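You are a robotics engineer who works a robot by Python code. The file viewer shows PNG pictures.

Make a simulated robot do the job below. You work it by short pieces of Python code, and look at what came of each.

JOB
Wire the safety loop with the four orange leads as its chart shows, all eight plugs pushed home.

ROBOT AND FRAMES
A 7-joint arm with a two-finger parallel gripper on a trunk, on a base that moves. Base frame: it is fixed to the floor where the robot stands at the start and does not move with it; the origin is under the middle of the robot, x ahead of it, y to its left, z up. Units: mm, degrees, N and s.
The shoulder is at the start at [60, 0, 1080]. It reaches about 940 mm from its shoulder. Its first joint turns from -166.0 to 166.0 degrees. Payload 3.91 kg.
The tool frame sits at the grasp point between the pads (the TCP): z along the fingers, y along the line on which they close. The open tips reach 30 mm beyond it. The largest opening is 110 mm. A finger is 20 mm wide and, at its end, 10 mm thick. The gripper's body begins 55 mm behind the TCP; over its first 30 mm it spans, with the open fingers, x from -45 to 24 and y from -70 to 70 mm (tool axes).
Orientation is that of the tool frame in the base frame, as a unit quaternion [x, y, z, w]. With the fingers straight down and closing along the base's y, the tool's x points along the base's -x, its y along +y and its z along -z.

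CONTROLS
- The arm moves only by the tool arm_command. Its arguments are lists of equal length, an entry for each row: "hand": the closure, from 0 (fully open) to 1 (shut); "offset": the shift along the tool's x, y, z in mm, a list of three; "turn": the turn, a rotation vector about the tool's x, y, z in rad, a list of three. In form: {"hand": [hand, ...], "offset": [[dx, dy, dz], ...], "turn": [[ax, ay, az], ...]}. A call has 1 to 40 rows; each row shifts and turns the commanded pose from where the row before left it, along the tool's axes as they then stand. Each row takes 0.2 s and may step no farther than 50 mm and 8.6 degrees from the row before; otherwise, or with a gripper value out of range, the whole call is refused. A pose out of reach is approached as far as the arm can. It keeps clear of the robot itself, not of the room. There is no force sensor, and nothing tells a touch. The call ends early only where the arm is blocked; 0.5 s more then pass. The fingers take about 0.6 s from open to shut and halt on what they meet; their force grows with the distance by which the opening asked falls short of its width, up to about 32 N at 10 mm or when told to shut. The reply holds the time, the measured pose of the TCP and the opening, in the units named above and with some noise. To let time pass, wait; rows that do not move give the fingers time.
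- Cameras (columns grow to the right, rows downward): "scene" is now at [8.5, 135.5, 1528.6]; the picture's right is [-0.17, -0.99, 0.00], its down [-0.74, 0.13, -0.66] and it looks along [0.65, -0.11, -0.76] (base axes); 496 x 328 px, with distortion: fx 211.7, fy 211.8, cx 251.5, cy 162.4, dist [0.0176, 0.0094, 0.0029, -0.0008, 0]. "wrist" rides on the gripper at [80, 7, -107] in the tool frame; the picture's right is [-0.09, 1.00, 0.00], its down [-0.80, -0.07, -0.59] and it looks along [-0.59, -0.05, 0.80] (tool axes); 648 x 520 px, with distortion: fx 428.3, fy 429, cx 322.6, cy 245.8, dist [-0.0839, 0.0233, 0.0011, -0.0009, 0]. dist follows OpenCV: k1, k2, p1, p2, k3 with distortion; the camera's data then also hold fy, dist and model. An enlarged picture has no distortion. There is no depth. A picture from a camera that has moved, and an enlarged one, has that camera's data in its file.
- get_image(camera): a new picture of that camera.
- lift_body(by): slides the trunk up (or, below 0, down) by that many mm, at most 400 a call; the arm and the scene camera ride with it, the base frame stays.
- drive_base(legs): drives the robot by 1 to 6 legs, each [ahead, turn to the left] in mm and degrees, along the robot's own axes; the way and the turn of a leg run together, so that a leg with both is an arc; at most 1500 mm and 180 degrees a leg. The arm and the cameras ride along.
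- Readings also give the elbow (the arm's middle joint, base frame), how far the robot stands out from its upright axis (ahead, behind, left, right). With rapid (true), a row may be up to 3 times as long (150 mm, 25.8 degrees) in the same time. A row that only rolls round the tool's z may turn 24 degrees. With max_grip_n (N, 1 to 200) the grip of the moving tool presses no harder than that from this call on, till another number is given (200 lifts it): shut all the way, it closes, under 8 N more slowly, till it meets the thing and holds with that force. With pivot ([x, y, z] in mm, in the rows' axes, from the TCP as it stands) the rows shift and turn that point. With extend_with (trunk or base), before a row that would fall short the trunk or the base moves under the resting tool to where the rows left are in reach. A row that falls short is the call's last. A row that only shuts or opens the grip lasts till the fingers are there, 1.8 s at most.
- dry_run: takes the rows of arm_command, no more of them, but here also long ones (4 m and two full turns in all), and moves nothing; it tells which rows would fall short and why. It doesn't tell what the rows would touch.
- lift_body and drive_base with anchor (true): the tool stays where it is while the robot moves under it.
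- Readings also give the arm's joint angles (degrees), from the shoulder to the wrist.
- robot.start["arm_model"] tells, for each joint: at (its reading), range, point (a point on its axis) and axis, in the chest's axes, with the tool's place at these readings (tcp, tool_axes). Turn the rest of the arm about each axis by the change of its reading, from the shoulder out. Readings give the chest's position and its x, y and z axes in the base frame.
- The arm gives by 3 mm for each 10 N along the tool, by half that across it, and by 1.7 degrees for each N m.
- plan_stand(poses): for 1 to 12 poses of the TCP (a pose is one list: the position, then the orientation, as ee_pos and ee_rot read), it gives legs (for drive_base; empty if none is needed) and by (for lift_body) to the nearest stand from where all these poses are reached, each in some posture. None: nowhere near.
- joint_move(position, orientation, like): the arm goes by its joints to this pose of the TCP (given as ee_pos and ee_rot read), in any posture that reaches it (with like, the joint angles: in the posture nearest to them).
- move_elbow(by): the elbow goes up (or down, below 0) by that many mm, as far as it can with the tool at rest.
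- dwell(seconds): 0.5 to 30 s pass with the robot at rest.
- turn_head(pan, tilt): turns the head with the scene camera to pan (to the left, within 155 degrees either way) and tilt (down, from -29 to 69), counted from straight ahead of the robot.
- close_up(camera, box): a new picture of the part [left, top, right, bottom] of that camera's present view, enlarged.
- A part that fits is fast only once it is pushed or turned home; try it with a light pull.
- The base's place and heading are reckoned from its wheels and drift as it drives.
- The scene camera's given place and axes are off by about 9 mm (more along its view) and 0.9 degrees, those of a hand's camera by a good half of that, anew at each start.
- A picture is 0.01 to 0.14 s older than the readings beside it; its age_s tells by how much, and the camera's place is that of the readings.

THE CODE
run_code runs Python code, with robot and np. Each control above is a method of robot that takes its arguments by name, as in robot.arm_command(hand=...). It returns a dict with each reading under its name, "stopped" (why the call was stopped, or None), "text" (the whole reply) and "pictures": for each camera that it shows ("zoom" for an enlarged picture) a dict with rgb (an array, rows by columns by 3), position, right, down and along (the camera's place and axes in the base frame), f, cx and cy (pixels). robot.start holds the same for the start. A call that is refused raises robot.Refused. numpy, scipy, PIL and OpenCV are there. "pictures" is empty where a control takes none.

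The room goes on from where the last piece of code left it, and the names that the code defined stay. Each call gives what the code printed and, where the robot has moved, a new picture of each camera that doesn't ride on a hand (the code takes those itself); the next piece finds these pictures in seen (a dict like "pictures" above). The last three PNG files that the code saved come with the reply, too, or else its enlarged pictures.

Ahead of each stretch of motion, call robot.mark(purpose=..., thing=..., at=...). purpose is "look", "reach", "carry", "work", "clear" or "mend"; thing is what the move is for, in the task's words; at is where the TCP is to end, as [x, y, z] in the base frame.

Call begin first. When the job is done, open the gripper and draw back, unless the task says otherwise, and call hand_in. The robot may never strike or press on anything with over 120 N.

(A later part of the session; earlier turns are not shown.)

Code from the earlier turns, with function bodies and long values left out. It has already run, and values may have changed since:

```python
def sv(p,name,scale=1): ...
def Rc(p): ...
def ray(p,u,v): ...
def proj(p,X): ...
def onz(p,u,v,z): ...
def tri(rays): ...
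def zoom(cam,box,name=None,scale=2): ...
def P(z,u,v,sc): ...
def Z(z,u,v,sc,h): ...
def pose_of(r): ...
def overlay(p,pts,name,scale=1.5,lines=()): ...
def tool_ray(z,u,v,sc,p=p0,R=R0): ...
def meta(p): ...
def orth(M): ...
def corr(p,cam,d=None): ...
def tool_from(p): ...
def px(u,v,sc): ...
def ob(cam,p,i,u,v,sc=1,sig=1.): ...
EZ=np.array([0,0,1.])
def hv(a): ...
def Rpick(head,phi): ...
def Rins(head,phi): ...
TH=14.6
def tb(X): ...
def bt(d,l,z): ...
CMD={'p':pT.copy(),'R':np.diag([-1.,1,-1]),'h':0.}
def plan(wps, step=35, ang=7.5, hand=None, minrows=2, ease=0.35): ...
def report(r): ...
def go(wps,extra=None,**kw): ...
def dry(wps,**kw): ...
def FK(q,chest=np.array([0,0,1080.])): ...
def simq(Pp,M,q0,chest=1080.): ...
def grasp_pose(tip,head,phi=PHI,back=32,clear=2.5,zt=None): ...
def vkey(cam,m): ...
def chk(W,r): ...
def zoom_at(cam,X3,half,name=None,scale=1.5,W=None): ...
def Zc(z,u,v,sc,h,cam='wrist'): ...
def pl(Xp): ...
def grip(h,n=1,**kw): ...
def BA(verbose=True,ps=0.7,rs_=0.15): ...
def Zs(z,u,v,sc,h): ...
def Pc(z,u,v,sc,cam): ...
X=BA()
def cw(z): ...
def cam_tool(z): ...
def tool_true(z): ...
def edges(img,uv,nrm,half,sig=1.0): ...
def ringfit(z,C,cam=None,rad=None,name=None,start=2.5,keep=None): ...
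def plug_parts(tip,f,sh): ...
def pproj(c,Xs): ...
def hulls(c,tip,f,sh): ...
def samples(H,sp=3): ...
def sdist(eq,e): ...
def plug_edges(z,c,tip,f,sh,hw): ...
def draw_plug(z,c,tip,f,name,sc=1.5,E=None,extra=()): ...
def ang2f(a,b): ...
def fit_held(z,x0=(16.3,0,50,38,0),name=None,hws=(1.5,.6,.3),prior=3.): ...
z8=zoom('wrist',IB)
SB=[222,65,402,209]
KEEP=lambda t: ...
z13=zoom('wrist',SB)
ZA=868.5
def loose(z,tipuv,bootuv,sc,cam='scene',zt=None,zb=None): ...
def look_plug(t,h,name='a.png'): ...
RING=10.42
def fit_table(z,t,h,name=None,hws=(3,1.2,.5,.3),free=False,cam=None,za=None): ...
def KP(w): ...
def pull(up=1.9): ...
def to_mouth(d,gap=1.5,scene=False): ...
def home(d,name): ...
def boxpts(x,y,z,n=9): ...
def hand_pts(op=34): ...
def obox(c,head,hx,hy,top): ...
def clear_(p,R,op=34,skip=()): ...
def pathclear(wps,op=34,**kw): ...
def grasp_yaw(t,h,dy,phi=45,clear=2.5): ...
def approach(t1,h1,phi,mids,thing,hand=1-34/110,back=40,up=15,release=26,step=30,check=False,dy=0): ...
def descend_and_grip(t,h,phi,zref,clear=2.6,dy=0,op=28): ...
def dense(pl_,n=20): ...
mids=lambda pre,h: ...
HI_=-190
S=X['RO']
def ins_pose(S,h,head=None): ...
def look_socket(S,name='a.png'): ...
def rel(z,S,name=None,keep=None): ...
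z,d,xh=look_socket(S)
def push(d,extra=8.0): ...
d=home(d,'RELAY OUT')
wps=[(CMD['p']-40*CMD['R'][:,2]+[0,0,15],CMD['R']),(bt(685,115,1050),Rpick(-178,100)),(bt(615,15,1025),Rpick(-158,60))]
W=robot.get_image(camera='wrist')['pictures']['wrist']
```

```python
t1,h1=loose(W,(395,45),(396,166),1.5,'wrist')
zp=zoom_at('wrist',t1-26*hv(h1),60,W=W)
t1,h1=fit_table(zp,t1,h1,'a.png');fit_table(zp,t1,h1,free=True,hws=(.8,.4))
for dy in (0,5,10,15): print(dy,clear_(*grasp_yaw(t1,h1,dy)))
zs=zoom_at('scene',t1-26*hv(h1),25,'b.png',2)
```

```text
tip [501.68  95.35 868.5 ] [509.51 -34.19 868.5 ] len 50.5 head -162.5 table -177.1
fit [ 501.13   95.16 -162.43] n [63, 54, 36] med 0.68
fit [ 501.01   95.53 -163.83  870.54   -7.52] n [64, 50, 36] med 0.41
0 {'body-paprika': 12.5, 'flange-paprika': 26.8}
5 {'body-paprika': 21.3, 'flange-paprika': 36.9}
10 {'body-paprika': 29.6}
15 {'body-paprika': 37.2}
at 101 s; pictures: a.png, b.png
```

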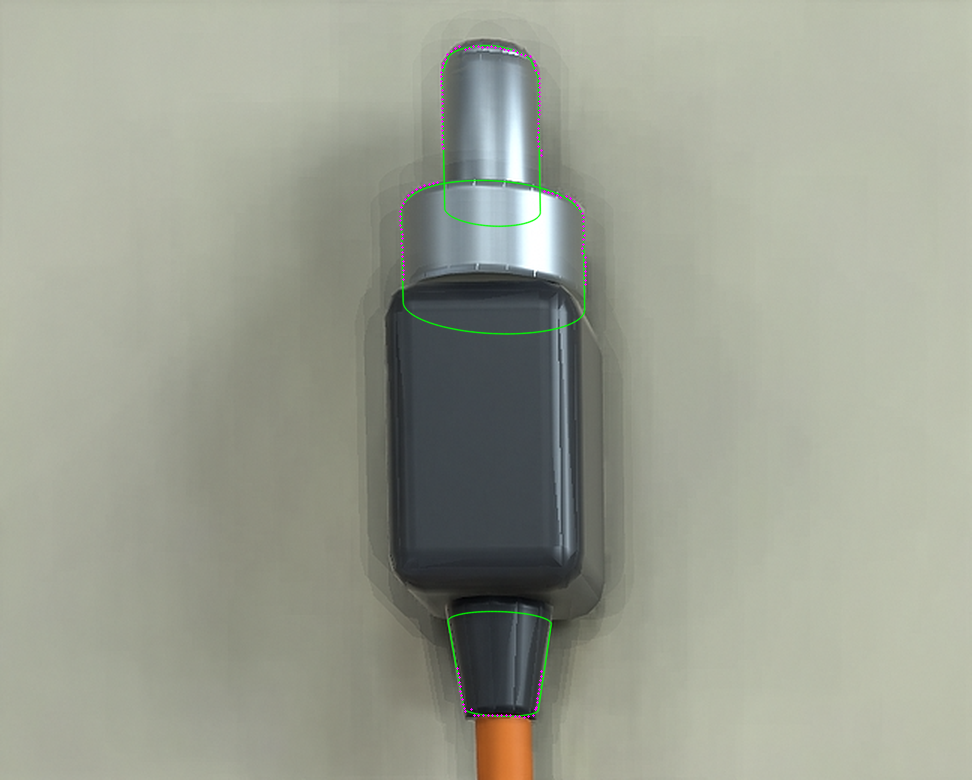

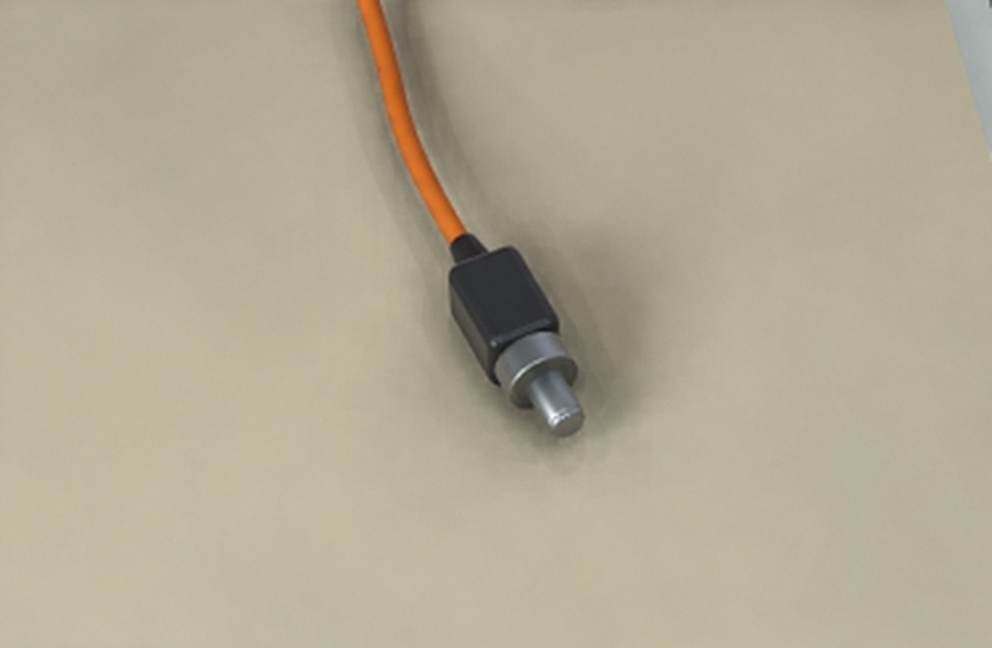

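```python
a=tri([Pc(zp,490,53,1.5,'wrist'),Pc(zs,565,422,2,'scene')]);b=tri([Pc(zp,504,716,1.5,'wrist'),Pc(zs,459,242,2,'scene')]);print(a,b,np.linalg.norm(a[0]-b[0]))
print(fit_table(zs,t1,h1,'a.png',cam=corr(zs,'scene'),hws=(2,1,.6)))
```

```text
(array([501.04,  95.54, 869.11]), [0.22289607713545997, 0.22289607713549855]) (array([550.07, 111.13, 868.36]), [0.21134994073241756, 0.2113499407323936]) 51.448916620114865
fit [ 500.14   94.96 -162.25] n [17, 14, 11] med 0.29
(array([500.14,  94.96, 868.5 ]), np.float64(-162.24958703352402))
at 101 s; pictures: a.png
```

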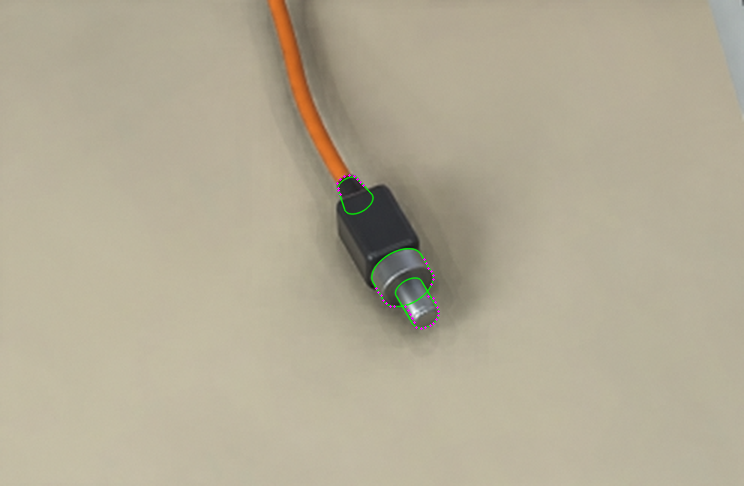

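```python
LOOP=dense([bt(*q) for q in [(802,-126,946),(802,-122,968),(800,-106,992),(778,-66,1012),(741,-54,1017),(715,-52,1010),(698,-58,1001),(694,-80,985),(714,-114,980),(750,-142,980),(792,-178,981),(805,-198,957)]],6)
HOC=np.array([bt(799,-2+max(0,zz-990)*.25,zz) for zz in range(910,1070,6)])
PARTS={'body':((-25,25),(-58,58),(-108,-54)),'block':((-50,-24),(-22,22),(-118,-60)),'cam':((52,92),(-10,26),(-140,-98)),'flange':((-44,44),(-44,44),(-250,-108)),'fing':((-11,11),(-25,25),(-55,30))}
def sd_hand(p,R,Q):
    q=(Q-p)@R;out={}
    for n,b in PARTS.items():
        b=np.array(b,float);dd=np.abs(q-b.mean(1))-(b[:,1]-b[:,0])/2
        out[n]=np.linalg.norm(np.maximum(dd,0),axis=1)+np.minimum(dd.max(1),0)
    return out
def tipfor(phi,back=33.5):
    c,s_=np.cos(np.radians(phi)),np.sin(np.radians(phi));f=np.array([s_,0,c]);u=np.array([c,0,-s_]);return np.array([-10,0,30])+back*f+6*u
for phi in (45,55,62,70):
  for ht in (130,145,160,175):
    R=Rins(ht+TH,phi);o=[]
    for hh in (-12,10):
        p=X['LI']+hh*EZ-R@tipfor(phi)
        a=sd_hand(p,R,LOOP);o.append({k:round(v.min()) for k,v in a.items() if v.min()<3})
    p=X['LI']-12*EZ-R@tipfor(phi);b=sd_hand(p,R,HOC)
    print(phi,ht,o,'HO',round(min(v.min() for v in b.values())),clear_(p,R,16))
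```

```text
45 130 [{'body': -9, 'block': -3}, {'body': -12}] HO -9 {'fing-modules': 6.6}
45 145 [{'body': -17, 'block': -10}, {'body': -19}] HO 2 {'body-paprika': 39.6, 'fing-modules': 6.6}
45 160 [{'body': -16, 'block': -11}, {'body': -20}] HO 19 {'body-paprika': 20.8, 'flange-paprika': 45.0, 'fing-modules': 6.6}
45 175 [{'body': -16, 'block': -8}, {'body': -19}] HO 38 {'body-paprika': 25.0, 'cam-paprika': 28.5, 'flange-paprika': 34.3, 'fing-modules': 6.6}
55 130 [{'body': 3}, {'body': -8}] HO -1 {'body-modules': 39.1, 'cam-modules': 29.0, 'fing-modules': 4.4}
55 145 [{'body': -11, 'block': -3}, {'body': -21, 'block': -2}] HO 11 {'body-paprika': 38.0, 'body-modules': 39.1, 'fing-modules': 4.4}
55 160 [{'body': -16, 'block': -12}, {'body': -23, 'block': -2}] HO 29 {'body-paprika': 16.2, 'body-modules': 39.4, 'flange-paprika': 31.8, 'fing-modules': 4.4}
55 175 [{'body': -21, 'block': -7}, {'body': -24, 'block': -2}] HO 46 {'body-paprika': 8.6, 'cam-paprika': 28.4, 'flange-paprika': 9.4, 'fing-paprika': 40.3, 'fing-modules': 4.4}
62 130 [{}, {'body': -2}] HO 5 {'body-modules': 28.4, 'cam-modules': 21.0, 'flange-modules': 34.5, 'fing-modules': 3.1}
62 145 [{'body': -2, 'block': 2}, {'body': -14, 'block': -1}] HO 18 {'body-paprika': 37.5, 'body-modules': 28.4, 'fing-modules': 3.1}
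62 160 [{'body': -13, 'block': -12}, {'body': -21, 'block': -7}] HO 36 {'body-paprika': 15.6, 'body-modules': 29.1, 'flange-paprika': 30.3, 'fing-modules': 3.1}
62 175 [{'body': -17, 'block': -9}, {'body': -17, 'block': -7}] HO 46 {'body-paprika': 0.0, 'body-modules': 39.4, 'cam-paprika': 28.5, 'flange-paprika': 0.0, 'fing-paprika': 37.2, 'fing-modules': 3.1}
70 130 [{}, {}] HO 12 {'body-modules': 15.9, 'cam-modules': 14.4, 'flange-modules': 14.0, 'fing-modules': 2.0}
70 145 [{}, {'body': -5, 'block': 0}] HO 25 {'body-paprika': 37.1, 'body-modules': 15.9, 'cam-modules': 43.1, 'flange-modules': 41.1, 'fing-modules': 2.0}
70 160 [{'body': 3, 'block': -4}, {'body': -16, 'block': -13}] HO 42 {'body-paprika': 15.1, 'body-modules': 17.2, 'flange-paprika': 29.5, 'fing-modules': 2.0}
70 175 [{'body': -1, 'block': -12}, {'body': -21, 'block': -8}] HO 46 {'body-paprika': 0.0, 'body-modules': 31.8, 'block-paprika': 43.8, 'cam-paprika': 28.4, 'flange-paprika': 0.0, 'fing-paprika': 36.0, 'fing-modules': 2.0}
at 101 s; pictures: none, as the robot has not moved
```

```python
def grasp_yaw(t,h,dy,phi=45,clear=2.5):
    back=32.5+max(0,phi-45)*0.2
    c=t-32.5*hv(h);return grasp_pose(c+32.5*hv(h+dy),h+dy,phi=phi,back=back,clear=clear,zt=t[2]-8)
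PHI=58;t1=np.array([500.8,95.2,ZA]);h1=-162.4
pg,Rg=grasp_yaw(t1,h1,0,PHI);pre=pg+[0,0,42]-5*hv(h1)
print(pathclear([(pre,Rg),(pg,Rg)]),min(v.min() for v in sd_hand(pg,Rg,LOOP).values()));dry([(pre,Rg),(pg,Rg)])
robot.mark(purpose='reach',thing='second plug of third lead',at=pg.tolist())
go([(pre,Rg)],step=26,ease=.7)
zp=look_plug(t1,h1)
t2,h2=fit_table(zp,t1,h1,'a.png');print(t2-t1,h2-h1)
```

```text
{'body-paprika': 29.6, 'flange-paprika': 28.4} 21.987574743815898
5 rows
every row is in reach
t 102.1 stopped None pos [545.1 108.5 935.2] err [-0.99 -1.07 -0.54] rot err [ 0.24 -0.01 -0.07] w 32.8 J [4.2, 52.4, 29.1, 80.7, -20.5, 85.3, 11.7] chest z 1080.1 elbow [380.9, -6.2, 1286.5]
mount [  77.39    7.84 -106.8 ] [ 0.06 -0.08 -0.04] vs cmd [ 0.69  0.41 -1.91] [ 0.24 -0.09 -0.01] FK [-1.29 -0.83 -1.47]
fit [ 502.65   96.01 -162.14] n [62, 48, 37] med 0.47
[1.85 0.81 0.  ] 0.26273477894253006
at 102 s; pictures: scene, a.png
```

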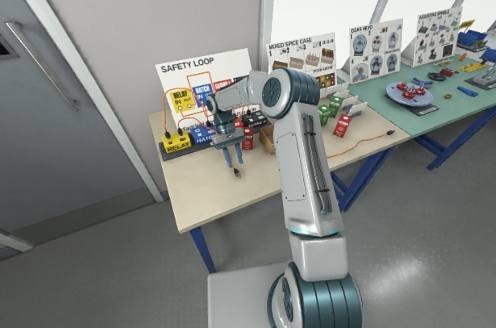

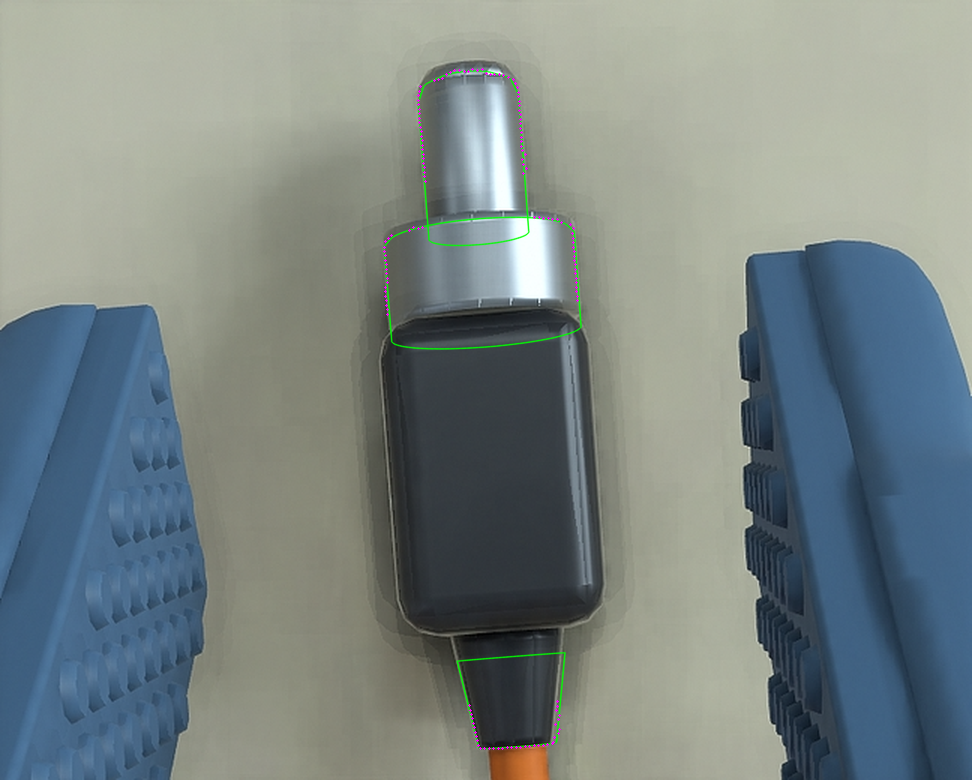

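```python
t2=t2+0.5*hv(h2)
HB=[212,72,432,248]
xb=descend_and_grip(t2,h2,PHI,zp)
if abs(xb[1])<3 and abs(xb[4])<4:
    r=grip(1.0);zc_=zoom('wrist',HB);xh=fit_held(zc_,(xb[0],0,xb[2],PHI,0),'a.png',hws=(1.2,.5,.3))
```

```text
grasp [542.76 109.16 894.82] off [-0.15 -0.33 -1.22] {'body-paprika': 29.0, 'flange-paprika': 29.9}
t 103.4 stopped None pos [541.5 109.  894.5] err [-1.26 -0.16 -0.32] rot err [-0.02 -0.05 -0.02] w 28.1 J [3.4, 55.6, 27.7, 81.7, -21.8, 81.3, 12.1] chest z 1080.1 elbow [394.6, -1.7, 1267.6]
held [25.03 -0.47 40.8  63.4   0.87] n [64, 49, 37] med 0.34
expected in tool [23.35 -0.14 42.96] axis over corner 9.40637708321848
t 104.0 stopped None pos [541.6 109.1 894.2] err [-1.16 -0.06 -0.62] rot err [-0.13 -0.07  0.01] w 15.2 J [3.3, 55.7, 27.7, 81.6, -21.8, 81.2, 12.1] chest z 1080.1 elbow [394.6, -1.7, 1267.6]
held [24.76  0.32 41.51 58.73  0.09] n [65, 52, 37] med 0.46
at 104 s; pictures: scene, b.png, a.png
```

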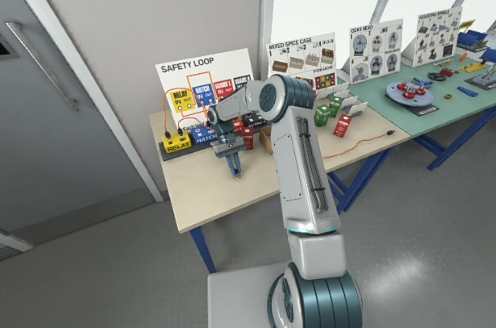

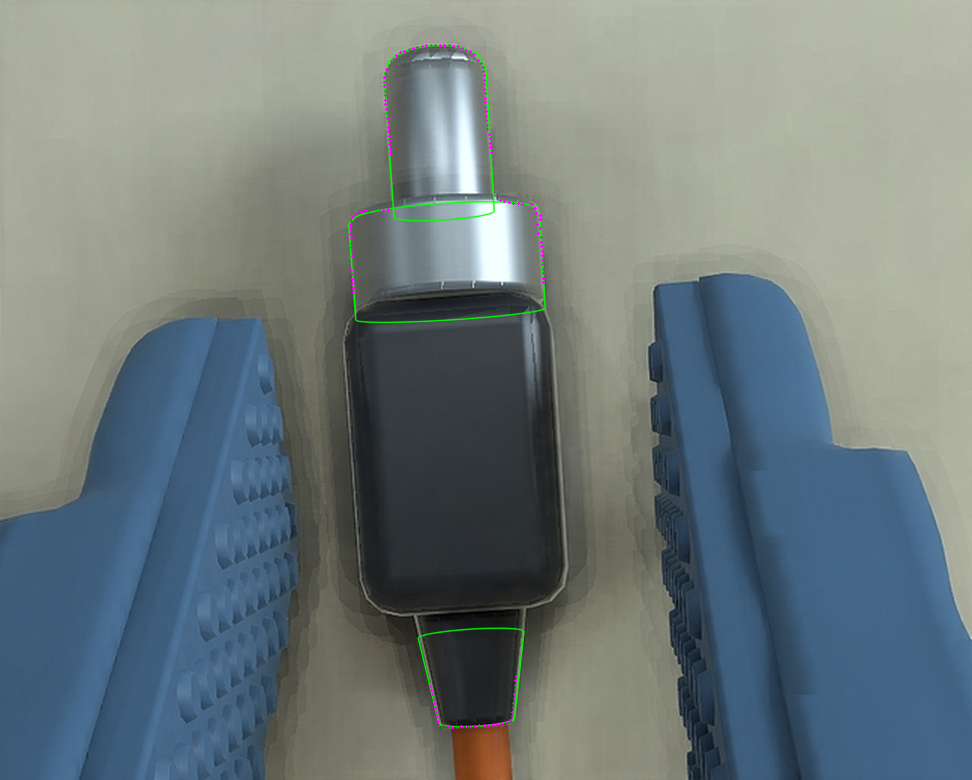

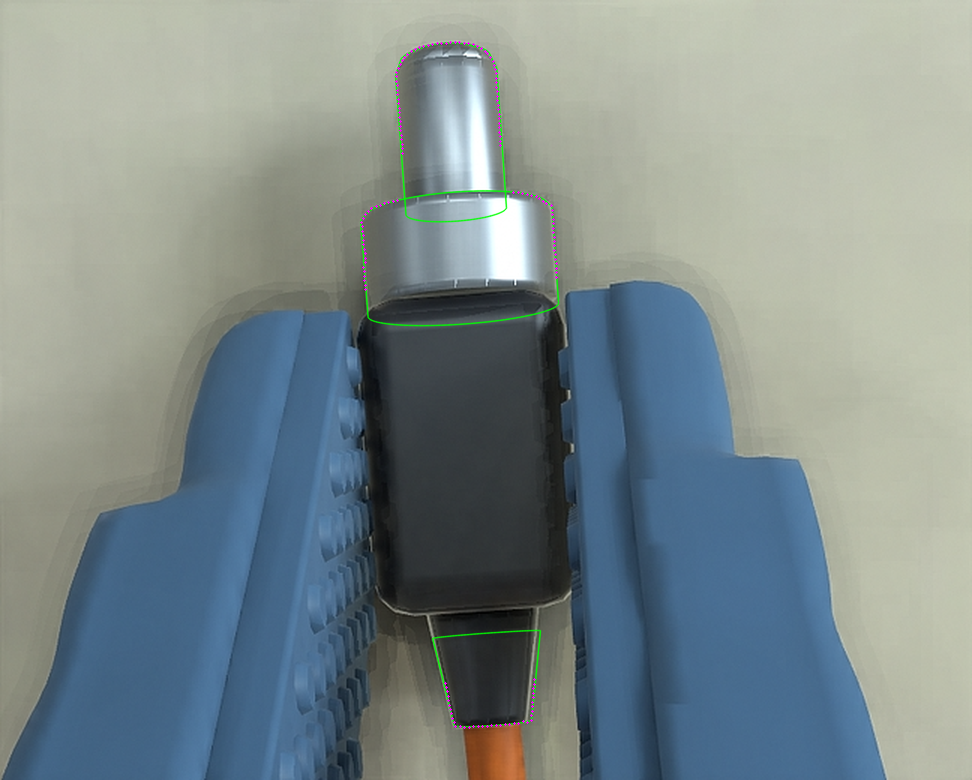

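```python
TIP=np.array([24.35,0.2,42.9]);PH=58;YW=0.1;HI_=-207;S=X['LI']
hov=ins_pose(S,13)
wps=[(bt(562,-27,960),Rpick(-165,68)),(bt(635,-5,1015),Rpick(-186,112)),(bt(700,6,985),Rpick(-203,141))]
wps2=[(hov[0]+40*hv(HI_)+[0,0,4],hov[1]),hov]
print(tb(hov[0]),pathclear(wps+wps2+[ins_pose(S,-12)],op=15))
rows,Pp,M=plan(wps+wps2+[ins_pose(S,-12)],step=15,ang=8)
for p,R in list(zip(Pp,M))[::2]: print(tb(p).round(0),{k:round(v.min()) for k,v in sd_hand(p,R,LOOP).items() if v.min()<15},round(min(v.min() for v in sd_hand(p,R,HOC).values())))
dry(wps+wps2+[ins_pose(S,-20)])
rows,Pp,M=plan(wps+wps2);print(simq(Pp,M,LAST['joint angles'])[::3])
```

```text
[783.29 -58.37 962.66] {'body-paprika': 29.0, 'flange-paprika': 29.9, 'fing-modules': 6.3, 'body-modules': 36.9, 'cam-modules': 42.6}
[553. -31. 895.] {} 81
[554. -31. 918.] {} 100
[558. -29. 942.] {} 123
[564. -26. 965.] {} 144
[582. -20. 988.] {} 158
[ 611.  -11. 1008.] {} 145
[ 640.   -4. 1015.] {} 129
[ 670.    5. 1001.] {} 94
[700.   6. 985.] {} 61
[725.  -8. 975.] {} 35
[748. -27. 968.] {} 28
[773. -48. 965.] {'body': -8, 'block': 13} 17
[783. -58. 961.] {'body': -14, 'block': 3} 4
[783. -58. 938.] {'body': -4, 'block': 1} 7
18 rows
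every row is in reach
[[  3.3   55.7   27.74  81.31 -21.71  81.52  12.02   0.  ]
 [  6.09  44.04  30.1   87.48 -19.53  73.96  15.36   0.  ]
 [  4.87  34.45  28.35  94.9  -21.69  55.67  27.56   0.  ]
 [ -5.82  29.06  17.46 101.51 -34.25  34.16  52.11   0.  ]
 [-33.5   35.08  -9.81 101.85 -67.51  26.82 103.31   0.01]
 [-38.22  48.49 -19.48  90.68 -80.6   30.42 124.92   0.  ]]
at 104 s; pictures: scene
```

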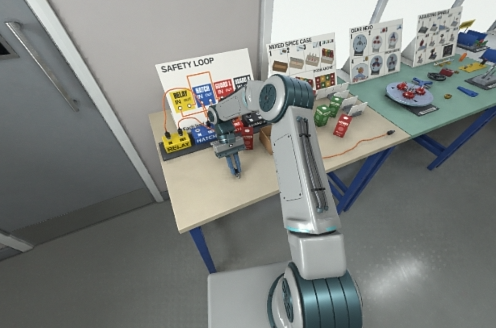

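```python
robot.mark(purpose='carry',thing='second plug of third lead to GUARD L IN',at=ins_pose(S,-12)[0].tolist())
r=go(wps,step=24,ease=.5)
W=robot.get_image(camera='wrist')['pictures']['wrist'];sv(W,'a.png',1.5)
zq=zoom('scene',[150,70,300,170],'c.png',2)
```

```text
t 107.7 stopped None pos [674.5 181.3 985. ] err [-1.38 -0.95  0.  ] rot err [ 0.14 -0.02  0.2 ] w 15.1 J [-40.5, 40.1, -17.7, 100.0, -77.0, 28.0, 119.9] chest z 1079.5 elbow [276.7, 168.1, 1344.2]
at 108 s; pictures: scene, a.png, c.png
```

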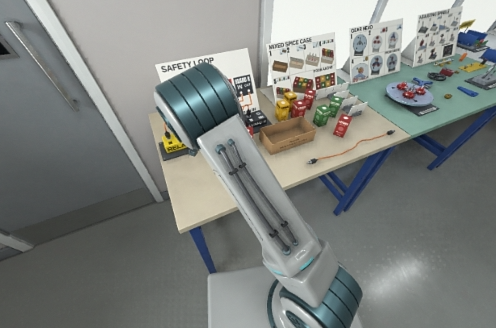

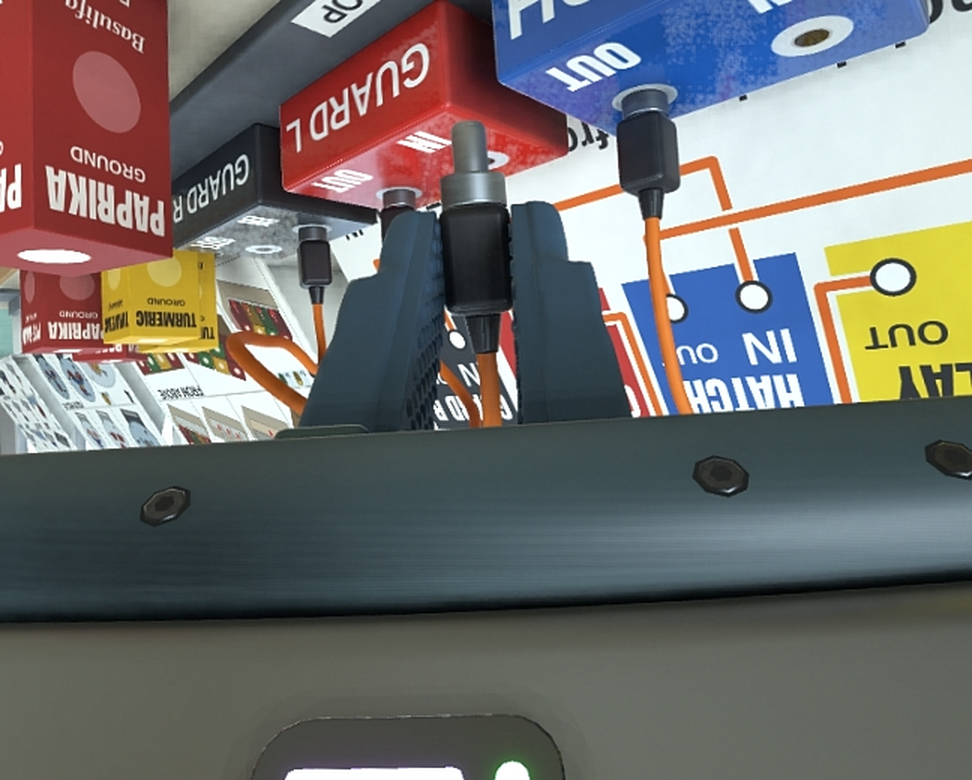

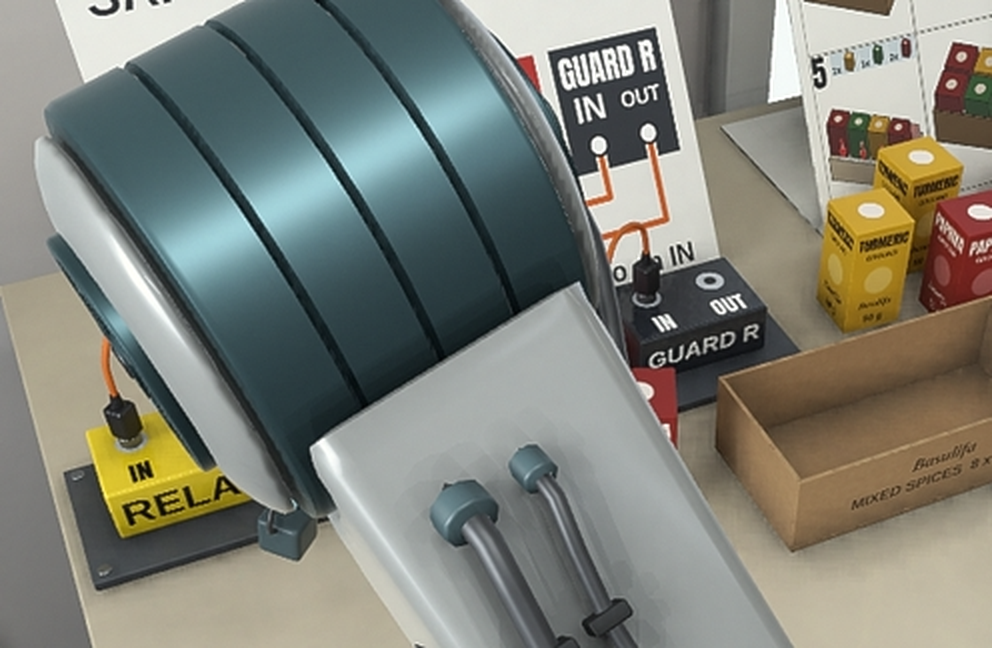

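```python
r=go(wps2,step=18,ease=.7)
IB=[222,15,402,159];SB=[222,55,402,199]
z,d,xh=look_socket(S)
W=robot.get_image(camera='wrist')['pictures']['wrist'];sv(W,'b.png',1.5)
zq=zoom('scene',[150,70,300,170],'c.png',2)
```

```text
t 109.5 stopped None pos [772.8 141.1 961.9] err [ 0.09  0.14 -0.76] rot err [ 0.17 -0.15  0.08] w 15.1 J [-34.5, 53.3, -20.8, 82.9, -77.9, 28.0, 120.9] chest z 1079.5 elbow [337.3, 170.5, 1280.5]
held [25.03  0.   41.12 59.83 -0.28] n [66, 52, 37] med 0.26
socket [792.86 129.6  907.65] n 180 socket-tip [ -0.76   0.23 -10.34] along h 0.78 lat -0.12
at 110 s; pictures: scene, a.png, b.png, c.png
```

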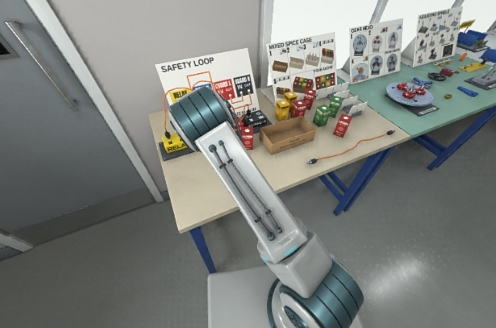

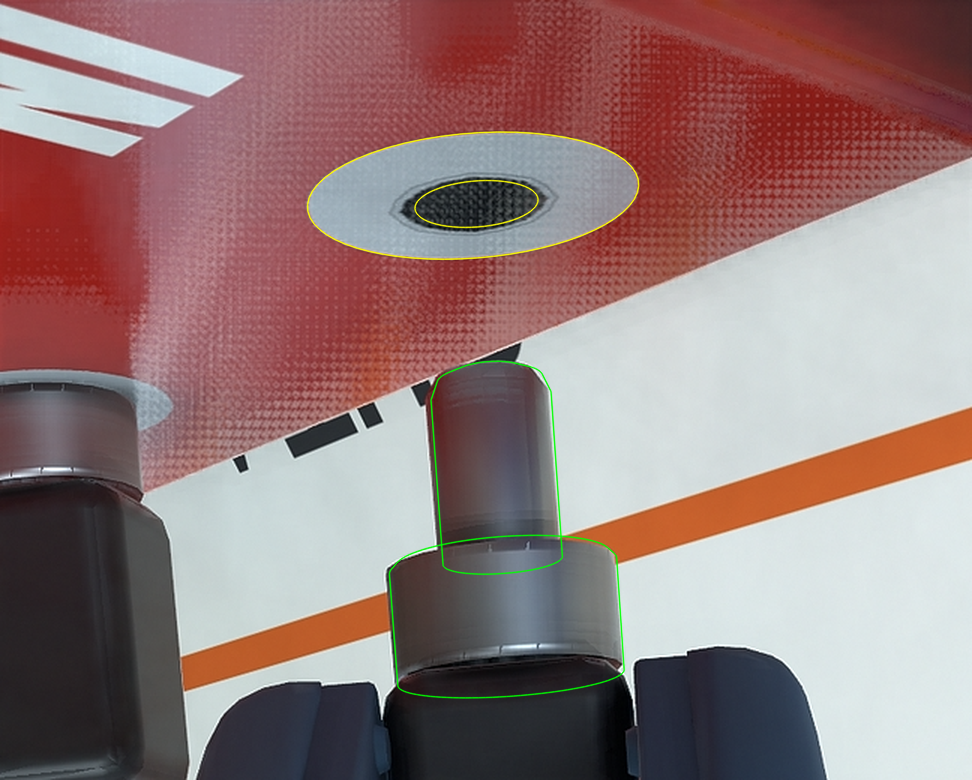

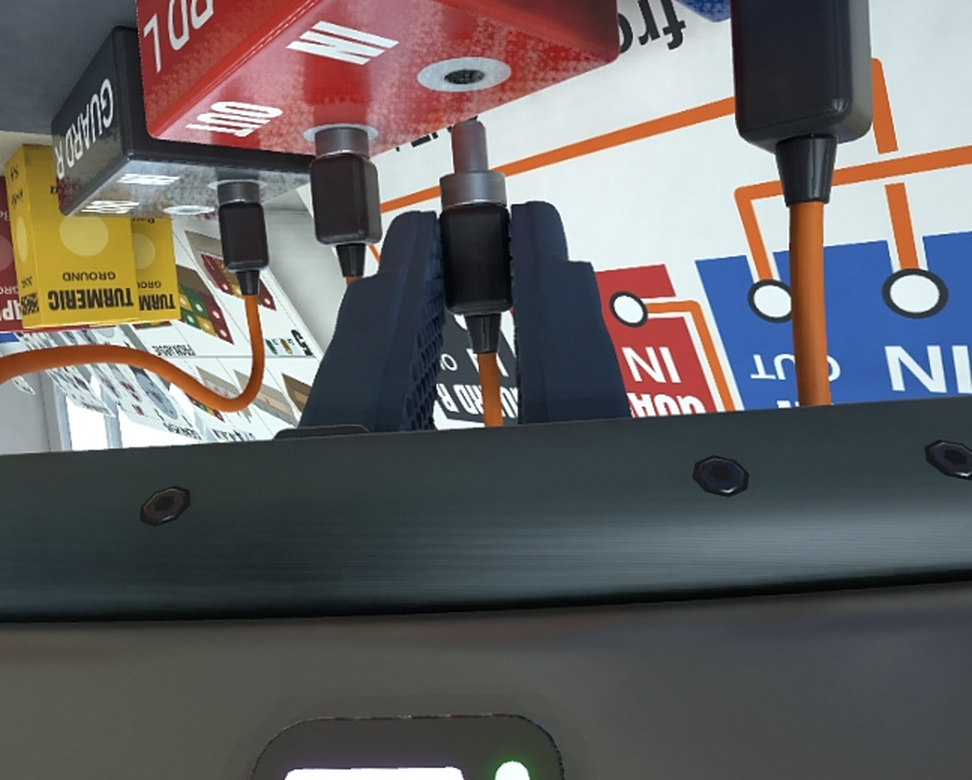

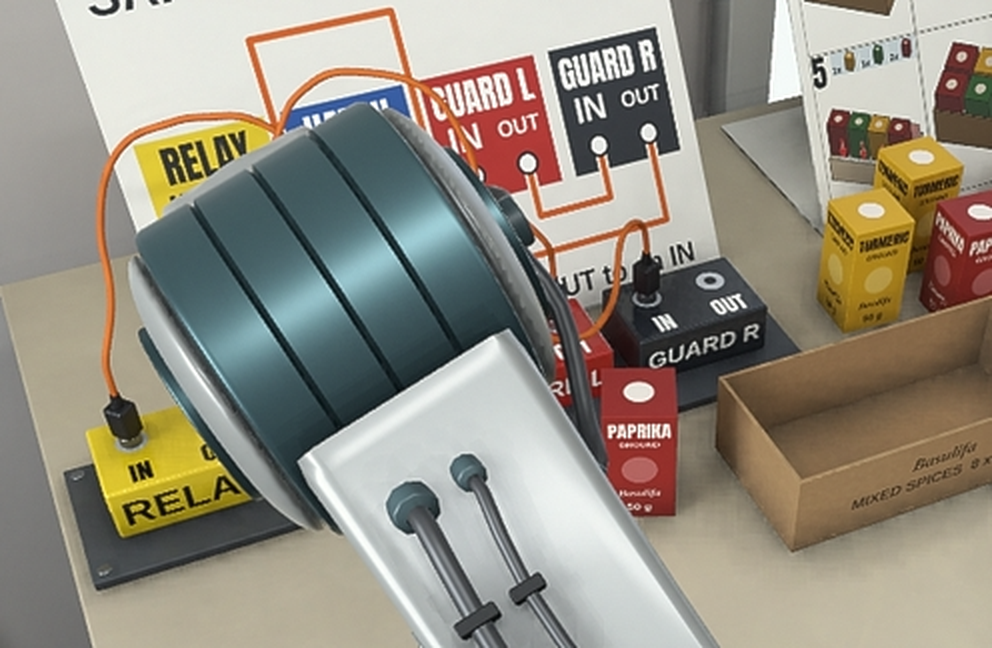

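```python
TIP=np.array([24.45,0.0,42.65]);YW=-.1;d=rel(z,S)
d=to_mouth(d)
```

```text
socket [792.86 129.6  907.65] n 180 socket-tip [ -0.43   0.29 -10.39] along h 0.51 lat 0.08
t 110.3 stopped None pos [771.7 142.  952.5] err [-0.58  0.75 -1.27] rot err [ 0.1  -0.24  0.19] w 15.1 J [-34.8, 54.3, -21.2, 82.7, -78.5, 27.8, 122.3] chest z 1079.5 elbow [335.5, 176.3, 1275.9]
socket [793.17 129.7  907.26] n 140 socket-tip [-0.13 -1.21 -1.53] along h -0.43 lat -1.14
at 110 s; pictures: scene, a.png
```

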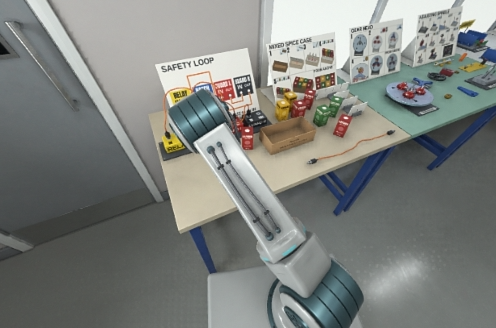

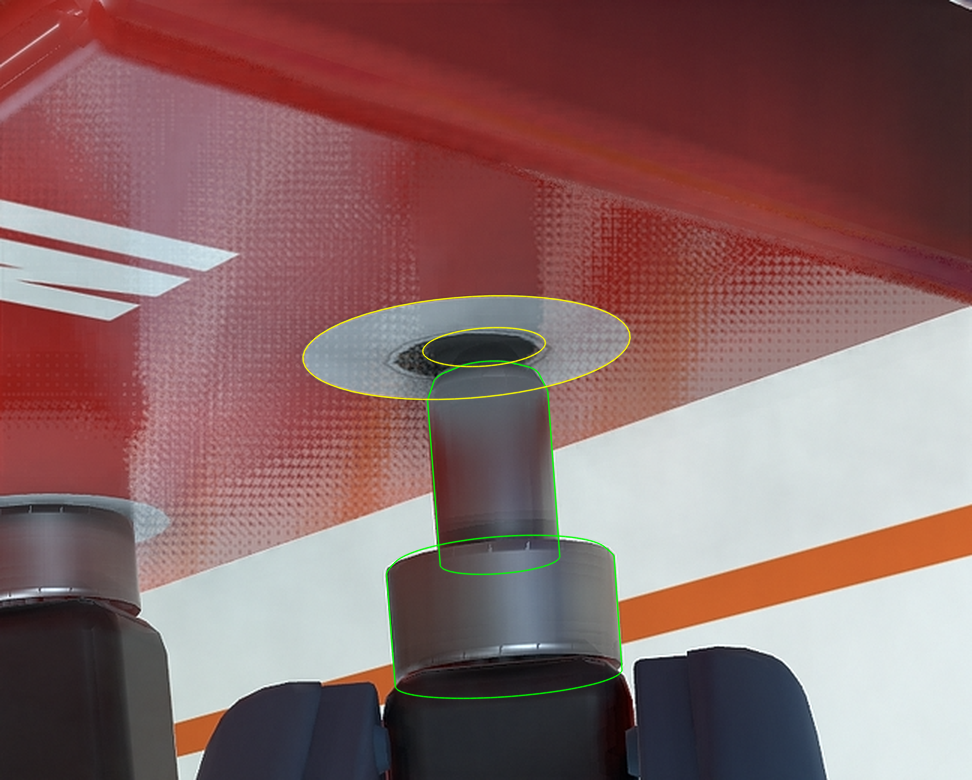

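```python
def home(d,name,extra=8,up=1.6):
    robot.mark(purpose='work',thing='push plug home in '+name,at=(CMD['p']+d+[0,0,-11.7]).tolist())
    d=push(d,extra)
    if d[2]>11.1:
        robot.mark(purpose='work',thing='light pull on plug in '+name,at=(SEAT+[0,0,2]).tolist())
        d=pull(up)
    return d
d=home(d,'GUARD L IN',extra=7,up=1.3)
zq=zoom('scene',[295,120,405,180],'c.png',2)
```

```text
t 111.8 stopped None pos [771.2 139.9 949.6] err [-3.59  0.95 16.06] rot err [-0.57 -1.71  0.02] w 15.1 J [-35.8, 55.7, -22.8, 82.5, -80.4, 27.8, 125.6] chest z 1079.9 elbow [339.9, 183.8, 1262.4]
socket [796.56 128.96 906.23] n 31 socket-tip [ 3.21 -0.75 -1.55] along h -3.2 lat 0.8
at 112 s; pictures: scene, b.png, c.png
```

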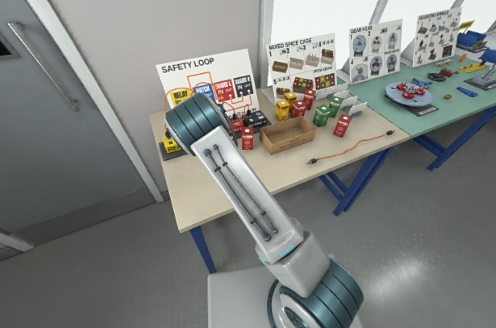

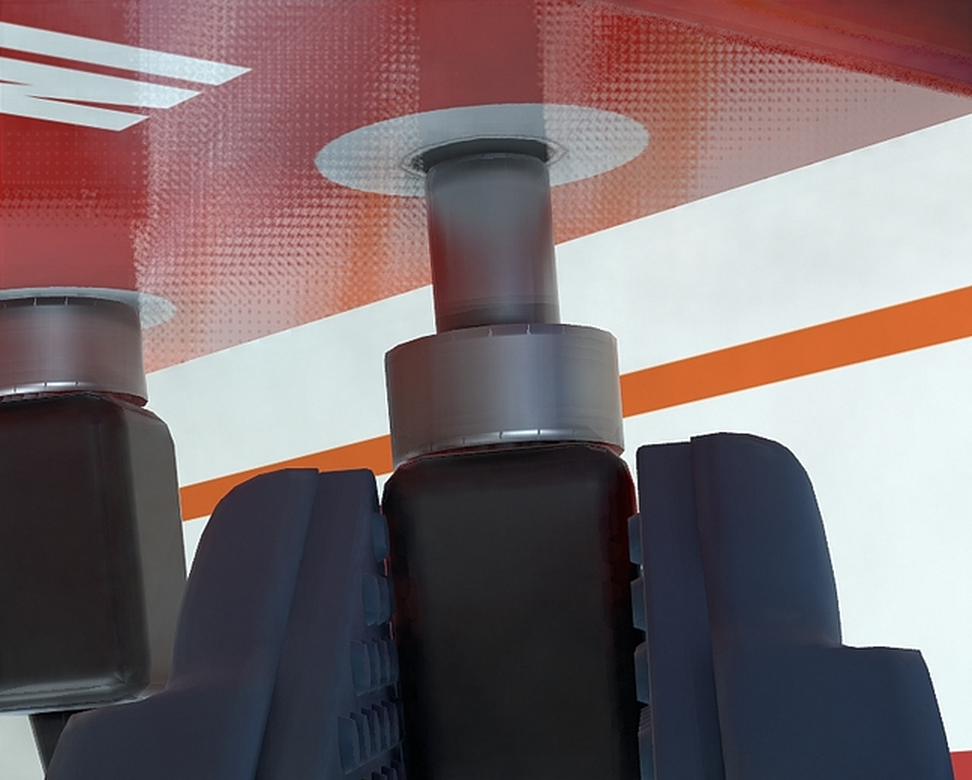

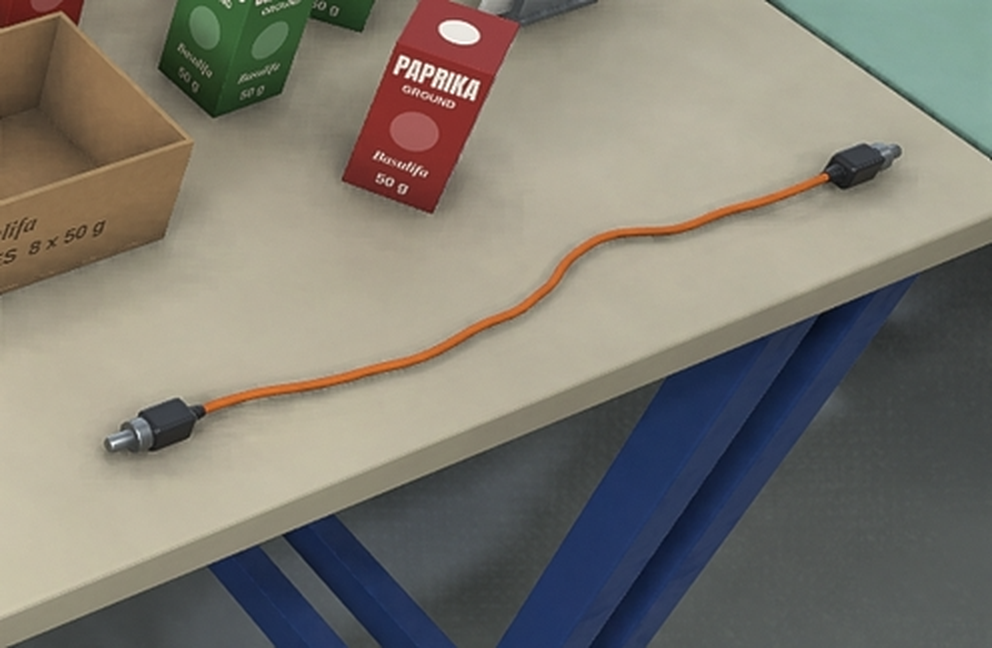

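```python
zj=zoom('wrist',[262,45,370,132]);sv(zj,'b.png',1.5)
c=cw(zj);print(tool_true(zj)[0])
zk=zoom('wrist',SB)
C0=Zc(zk,483,150,1.5,906.5);print(C0)
for kp in (45,80):
    C,r_,n,md=ringfit(zk,C0,rad=RING,keep=KP(kp),name='a.png',start=1.5);p,R=tool_true(zk);tip=p+R@TIP;dd=C-tip
    print(C,n,md,dd,dd@hv(HI_),dd@CMD['R'][:,1])
zh=zoom('wrist',HB);fit_held(zh,(*TIP,PH,YW),hws=(1.,.5,.3),name='c.png')
```

```text
[771.43 140.79 950.36]
[796.78 127.52 906.5 ]
[792.86 129.72 907.84] 134 0.14485963857159673 [-0.49  0.02  0.07] 0.44862384853560916 -0.20283952550728024
[793.   129.64 907.79] 100 0.1560612150531463 [-0.35 -0.06  0.02] 0.28318886086650163 -0.2144921686838101
held [25.51  0.06 40.33 61.46 -0.2 ] n [63, 54, 36] med 0.29
at 112 s; pictures: b.png, a.png, c.png
```

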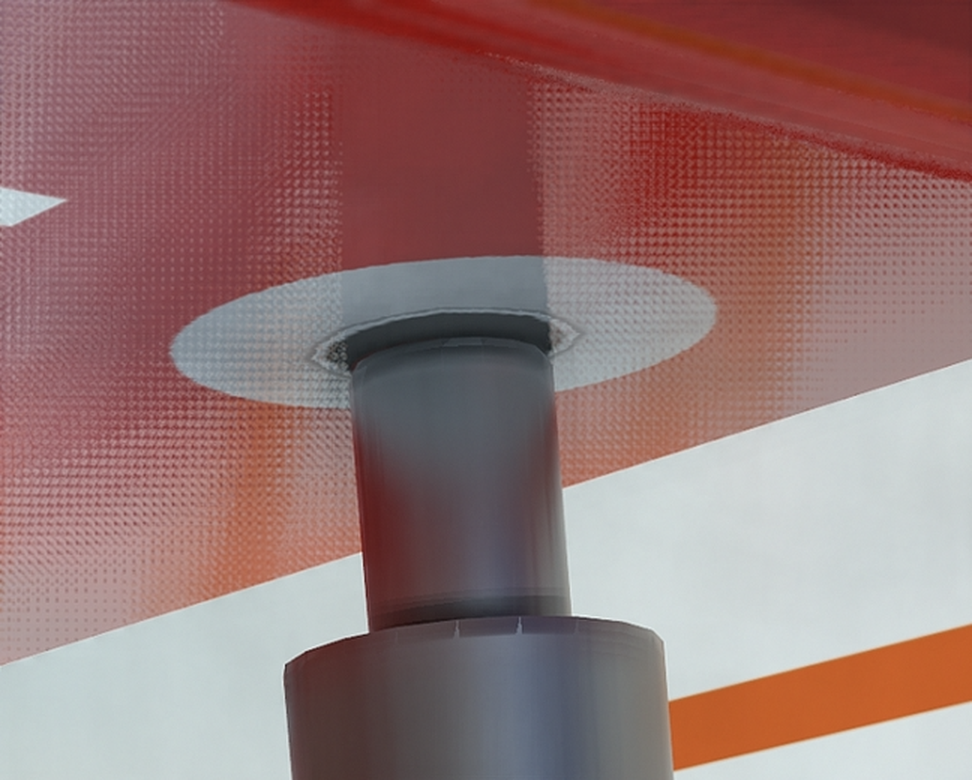

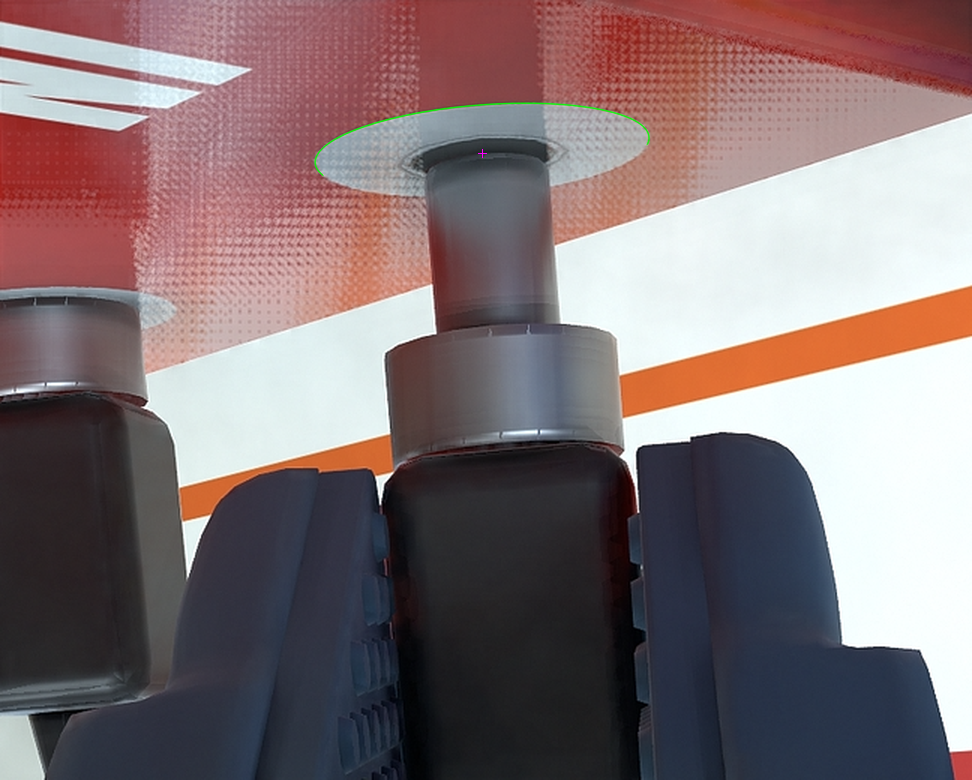

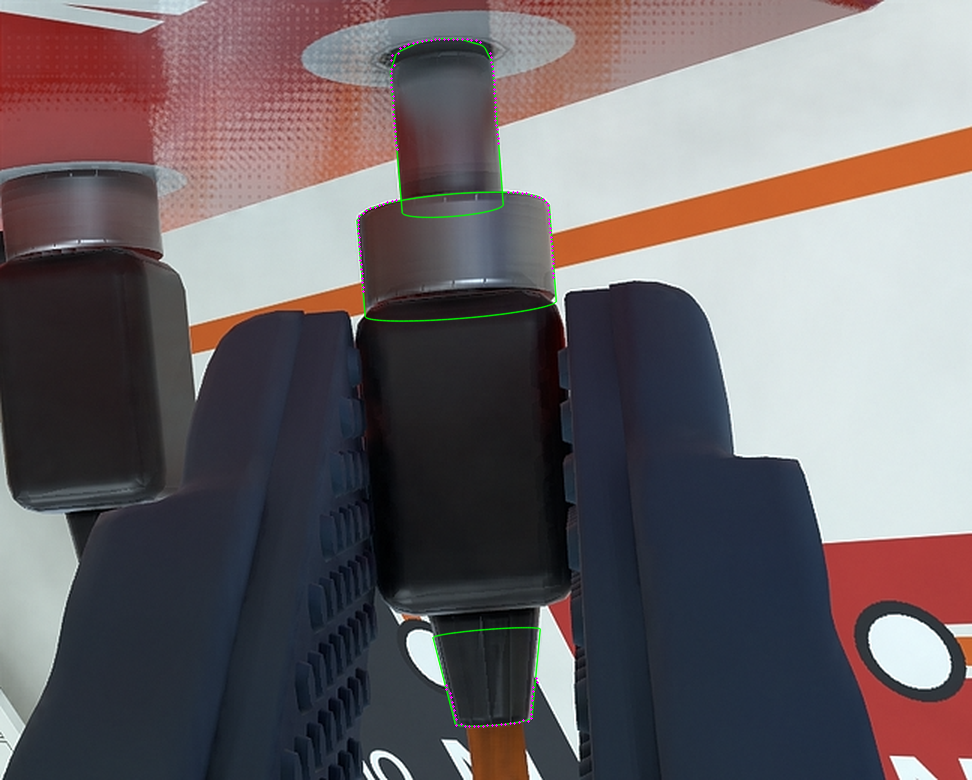

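```python
rayT=(TIP-cam_tool(zk)['position']);rayT/=np.linalg.norm(rayT)
TIP=TIP+1.2*rayT-0.1*ang2f(PH,0);print(TIP)
robot.mark(purpose='mend',thing='re-centre plug over GUARD L IN',at=(SEAT+[0,0,13.5]).tolist())
go([(SEAT+[0,0,11.7],None),(SEAT+[0,0,13.7]+1.2*hv(HI_),None)],step=6,ease=0)
z=zoom('wrist',IB);d=rel(z,S,'a.png',keep=KP(40))
```

```text
[24.04 -0.07 43.75]
t 113.1 stopped None pos [771.2 140.3 953.7] err [ 0.1  -0.53 -0.54] rot err [ 0.06  0.24 -0.05] w 15.1 J [-34.0, 53.8, -19.8, 82.8, -78.6, 28.6, 121.4] chest z 1078.8 elbow [338.7, 172.6, 1274.4]
socket [791.56 130.85 907.4 ] n 140 socket-tip [-0.4   1.46 -2.24] along h 1.02 lat 1.13
at 113 s; pictures: scene, a.png
```

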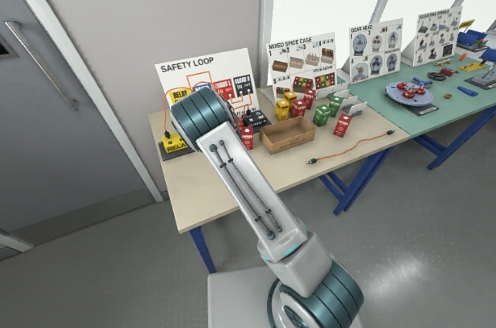

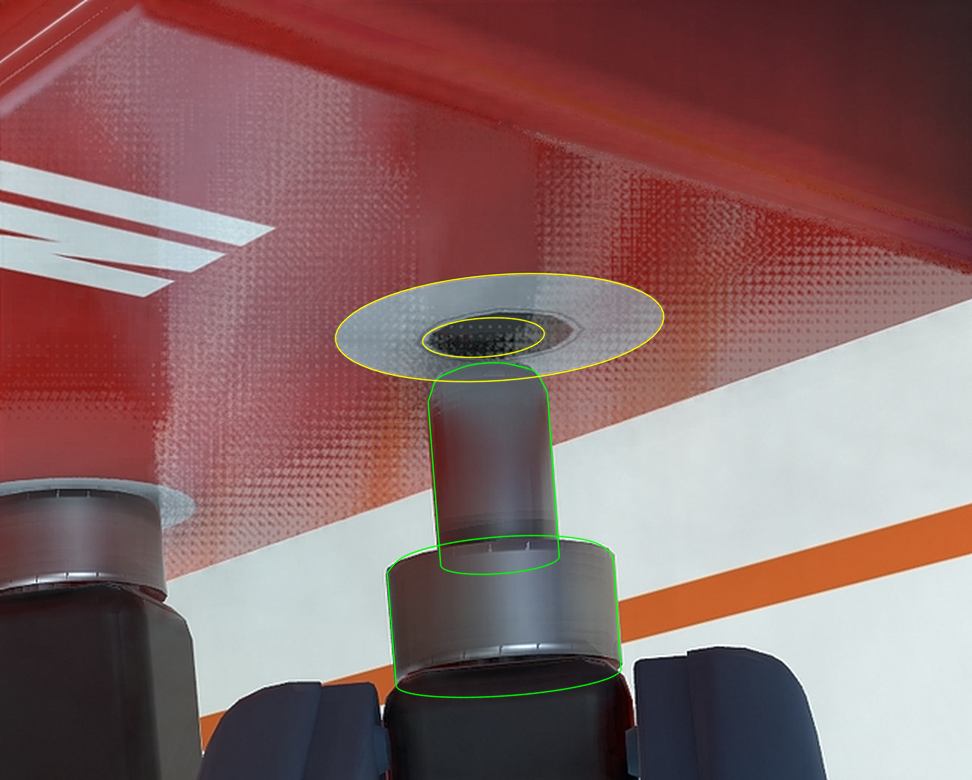

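```python
def collar_check(z,tip,ph,yw=0):
    c=cam_tool(z);f=ang2f(ph,yw);v=tip-15*f-c['position'];n=np.cross(v,f);n/=np.linalg.norm(n);out=[]
    for sg in (1,-1):
        Q=np.array([tip-s_*f+sg*7.35*n for s_ in np.linspace(13.5,18.3,14)]);uv=pproj(c,Q);t=uv[-1]-uv[0];t/=np.linalg.norm(t);nr=np.array([t[1],-t[0]])
        nr*=np.sign((pproj(c,Q[:1]+sg*n)[0]-uv[0])@nr)
        e,g=edges(z['rgb'],uv,np.tile(nr,(len(uv),1)),6,.8);sc=np.linalg.norm(pproj(c,Q[:1]+sg*n)[0]-uv[0])
        out.append(7.35+np.median(((e-uv)@nr)[g>0])/sc)
    return np.round(out,3),round(float(np.mean(out)),3)
print('ref LO seated',collar_check(z13,np.array([16.4,-.05,49.6])+0.6*rayT,38),collar_check(z8,np.array([16.4,-.05,49.6])+.6*rayT,38))
print('now',collar_check(z,TIP,PH))
go([(CMD['p']+0.8*hv(HI_)+0.2*CMD['R'][:,1]+[0,0,-1.5],None)],step=6,ease=0)
z=zoom('wrist',IB);d=rel(z,S,'a.png',keep=KP(50))
```

```text
ref LO seated (array([7.56, 7.3 ]), 7.428) (array([7.54, 7.41]), 7.475)
now (array([7.45, 7.37]), 7.408)
t 113.7 stopped None pos [771.  140.9 953. ] err [ 0.52 -0.47  0.26] rot err [0.15 0.17 0.04] w 15.1 J [-34.2, 53.9, -20.0, 82.9, -78.8, 28.5, 121.8] chest z 1079.0 elbow [338.5, 174.8, 1276.4]
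socket [793.8  129.81 906.91] n 130 socket-tip [ 0.64 -0.13 -1.16] along h -0.63 lat 0.17
at 114 s; pictures: scene, a.png
```

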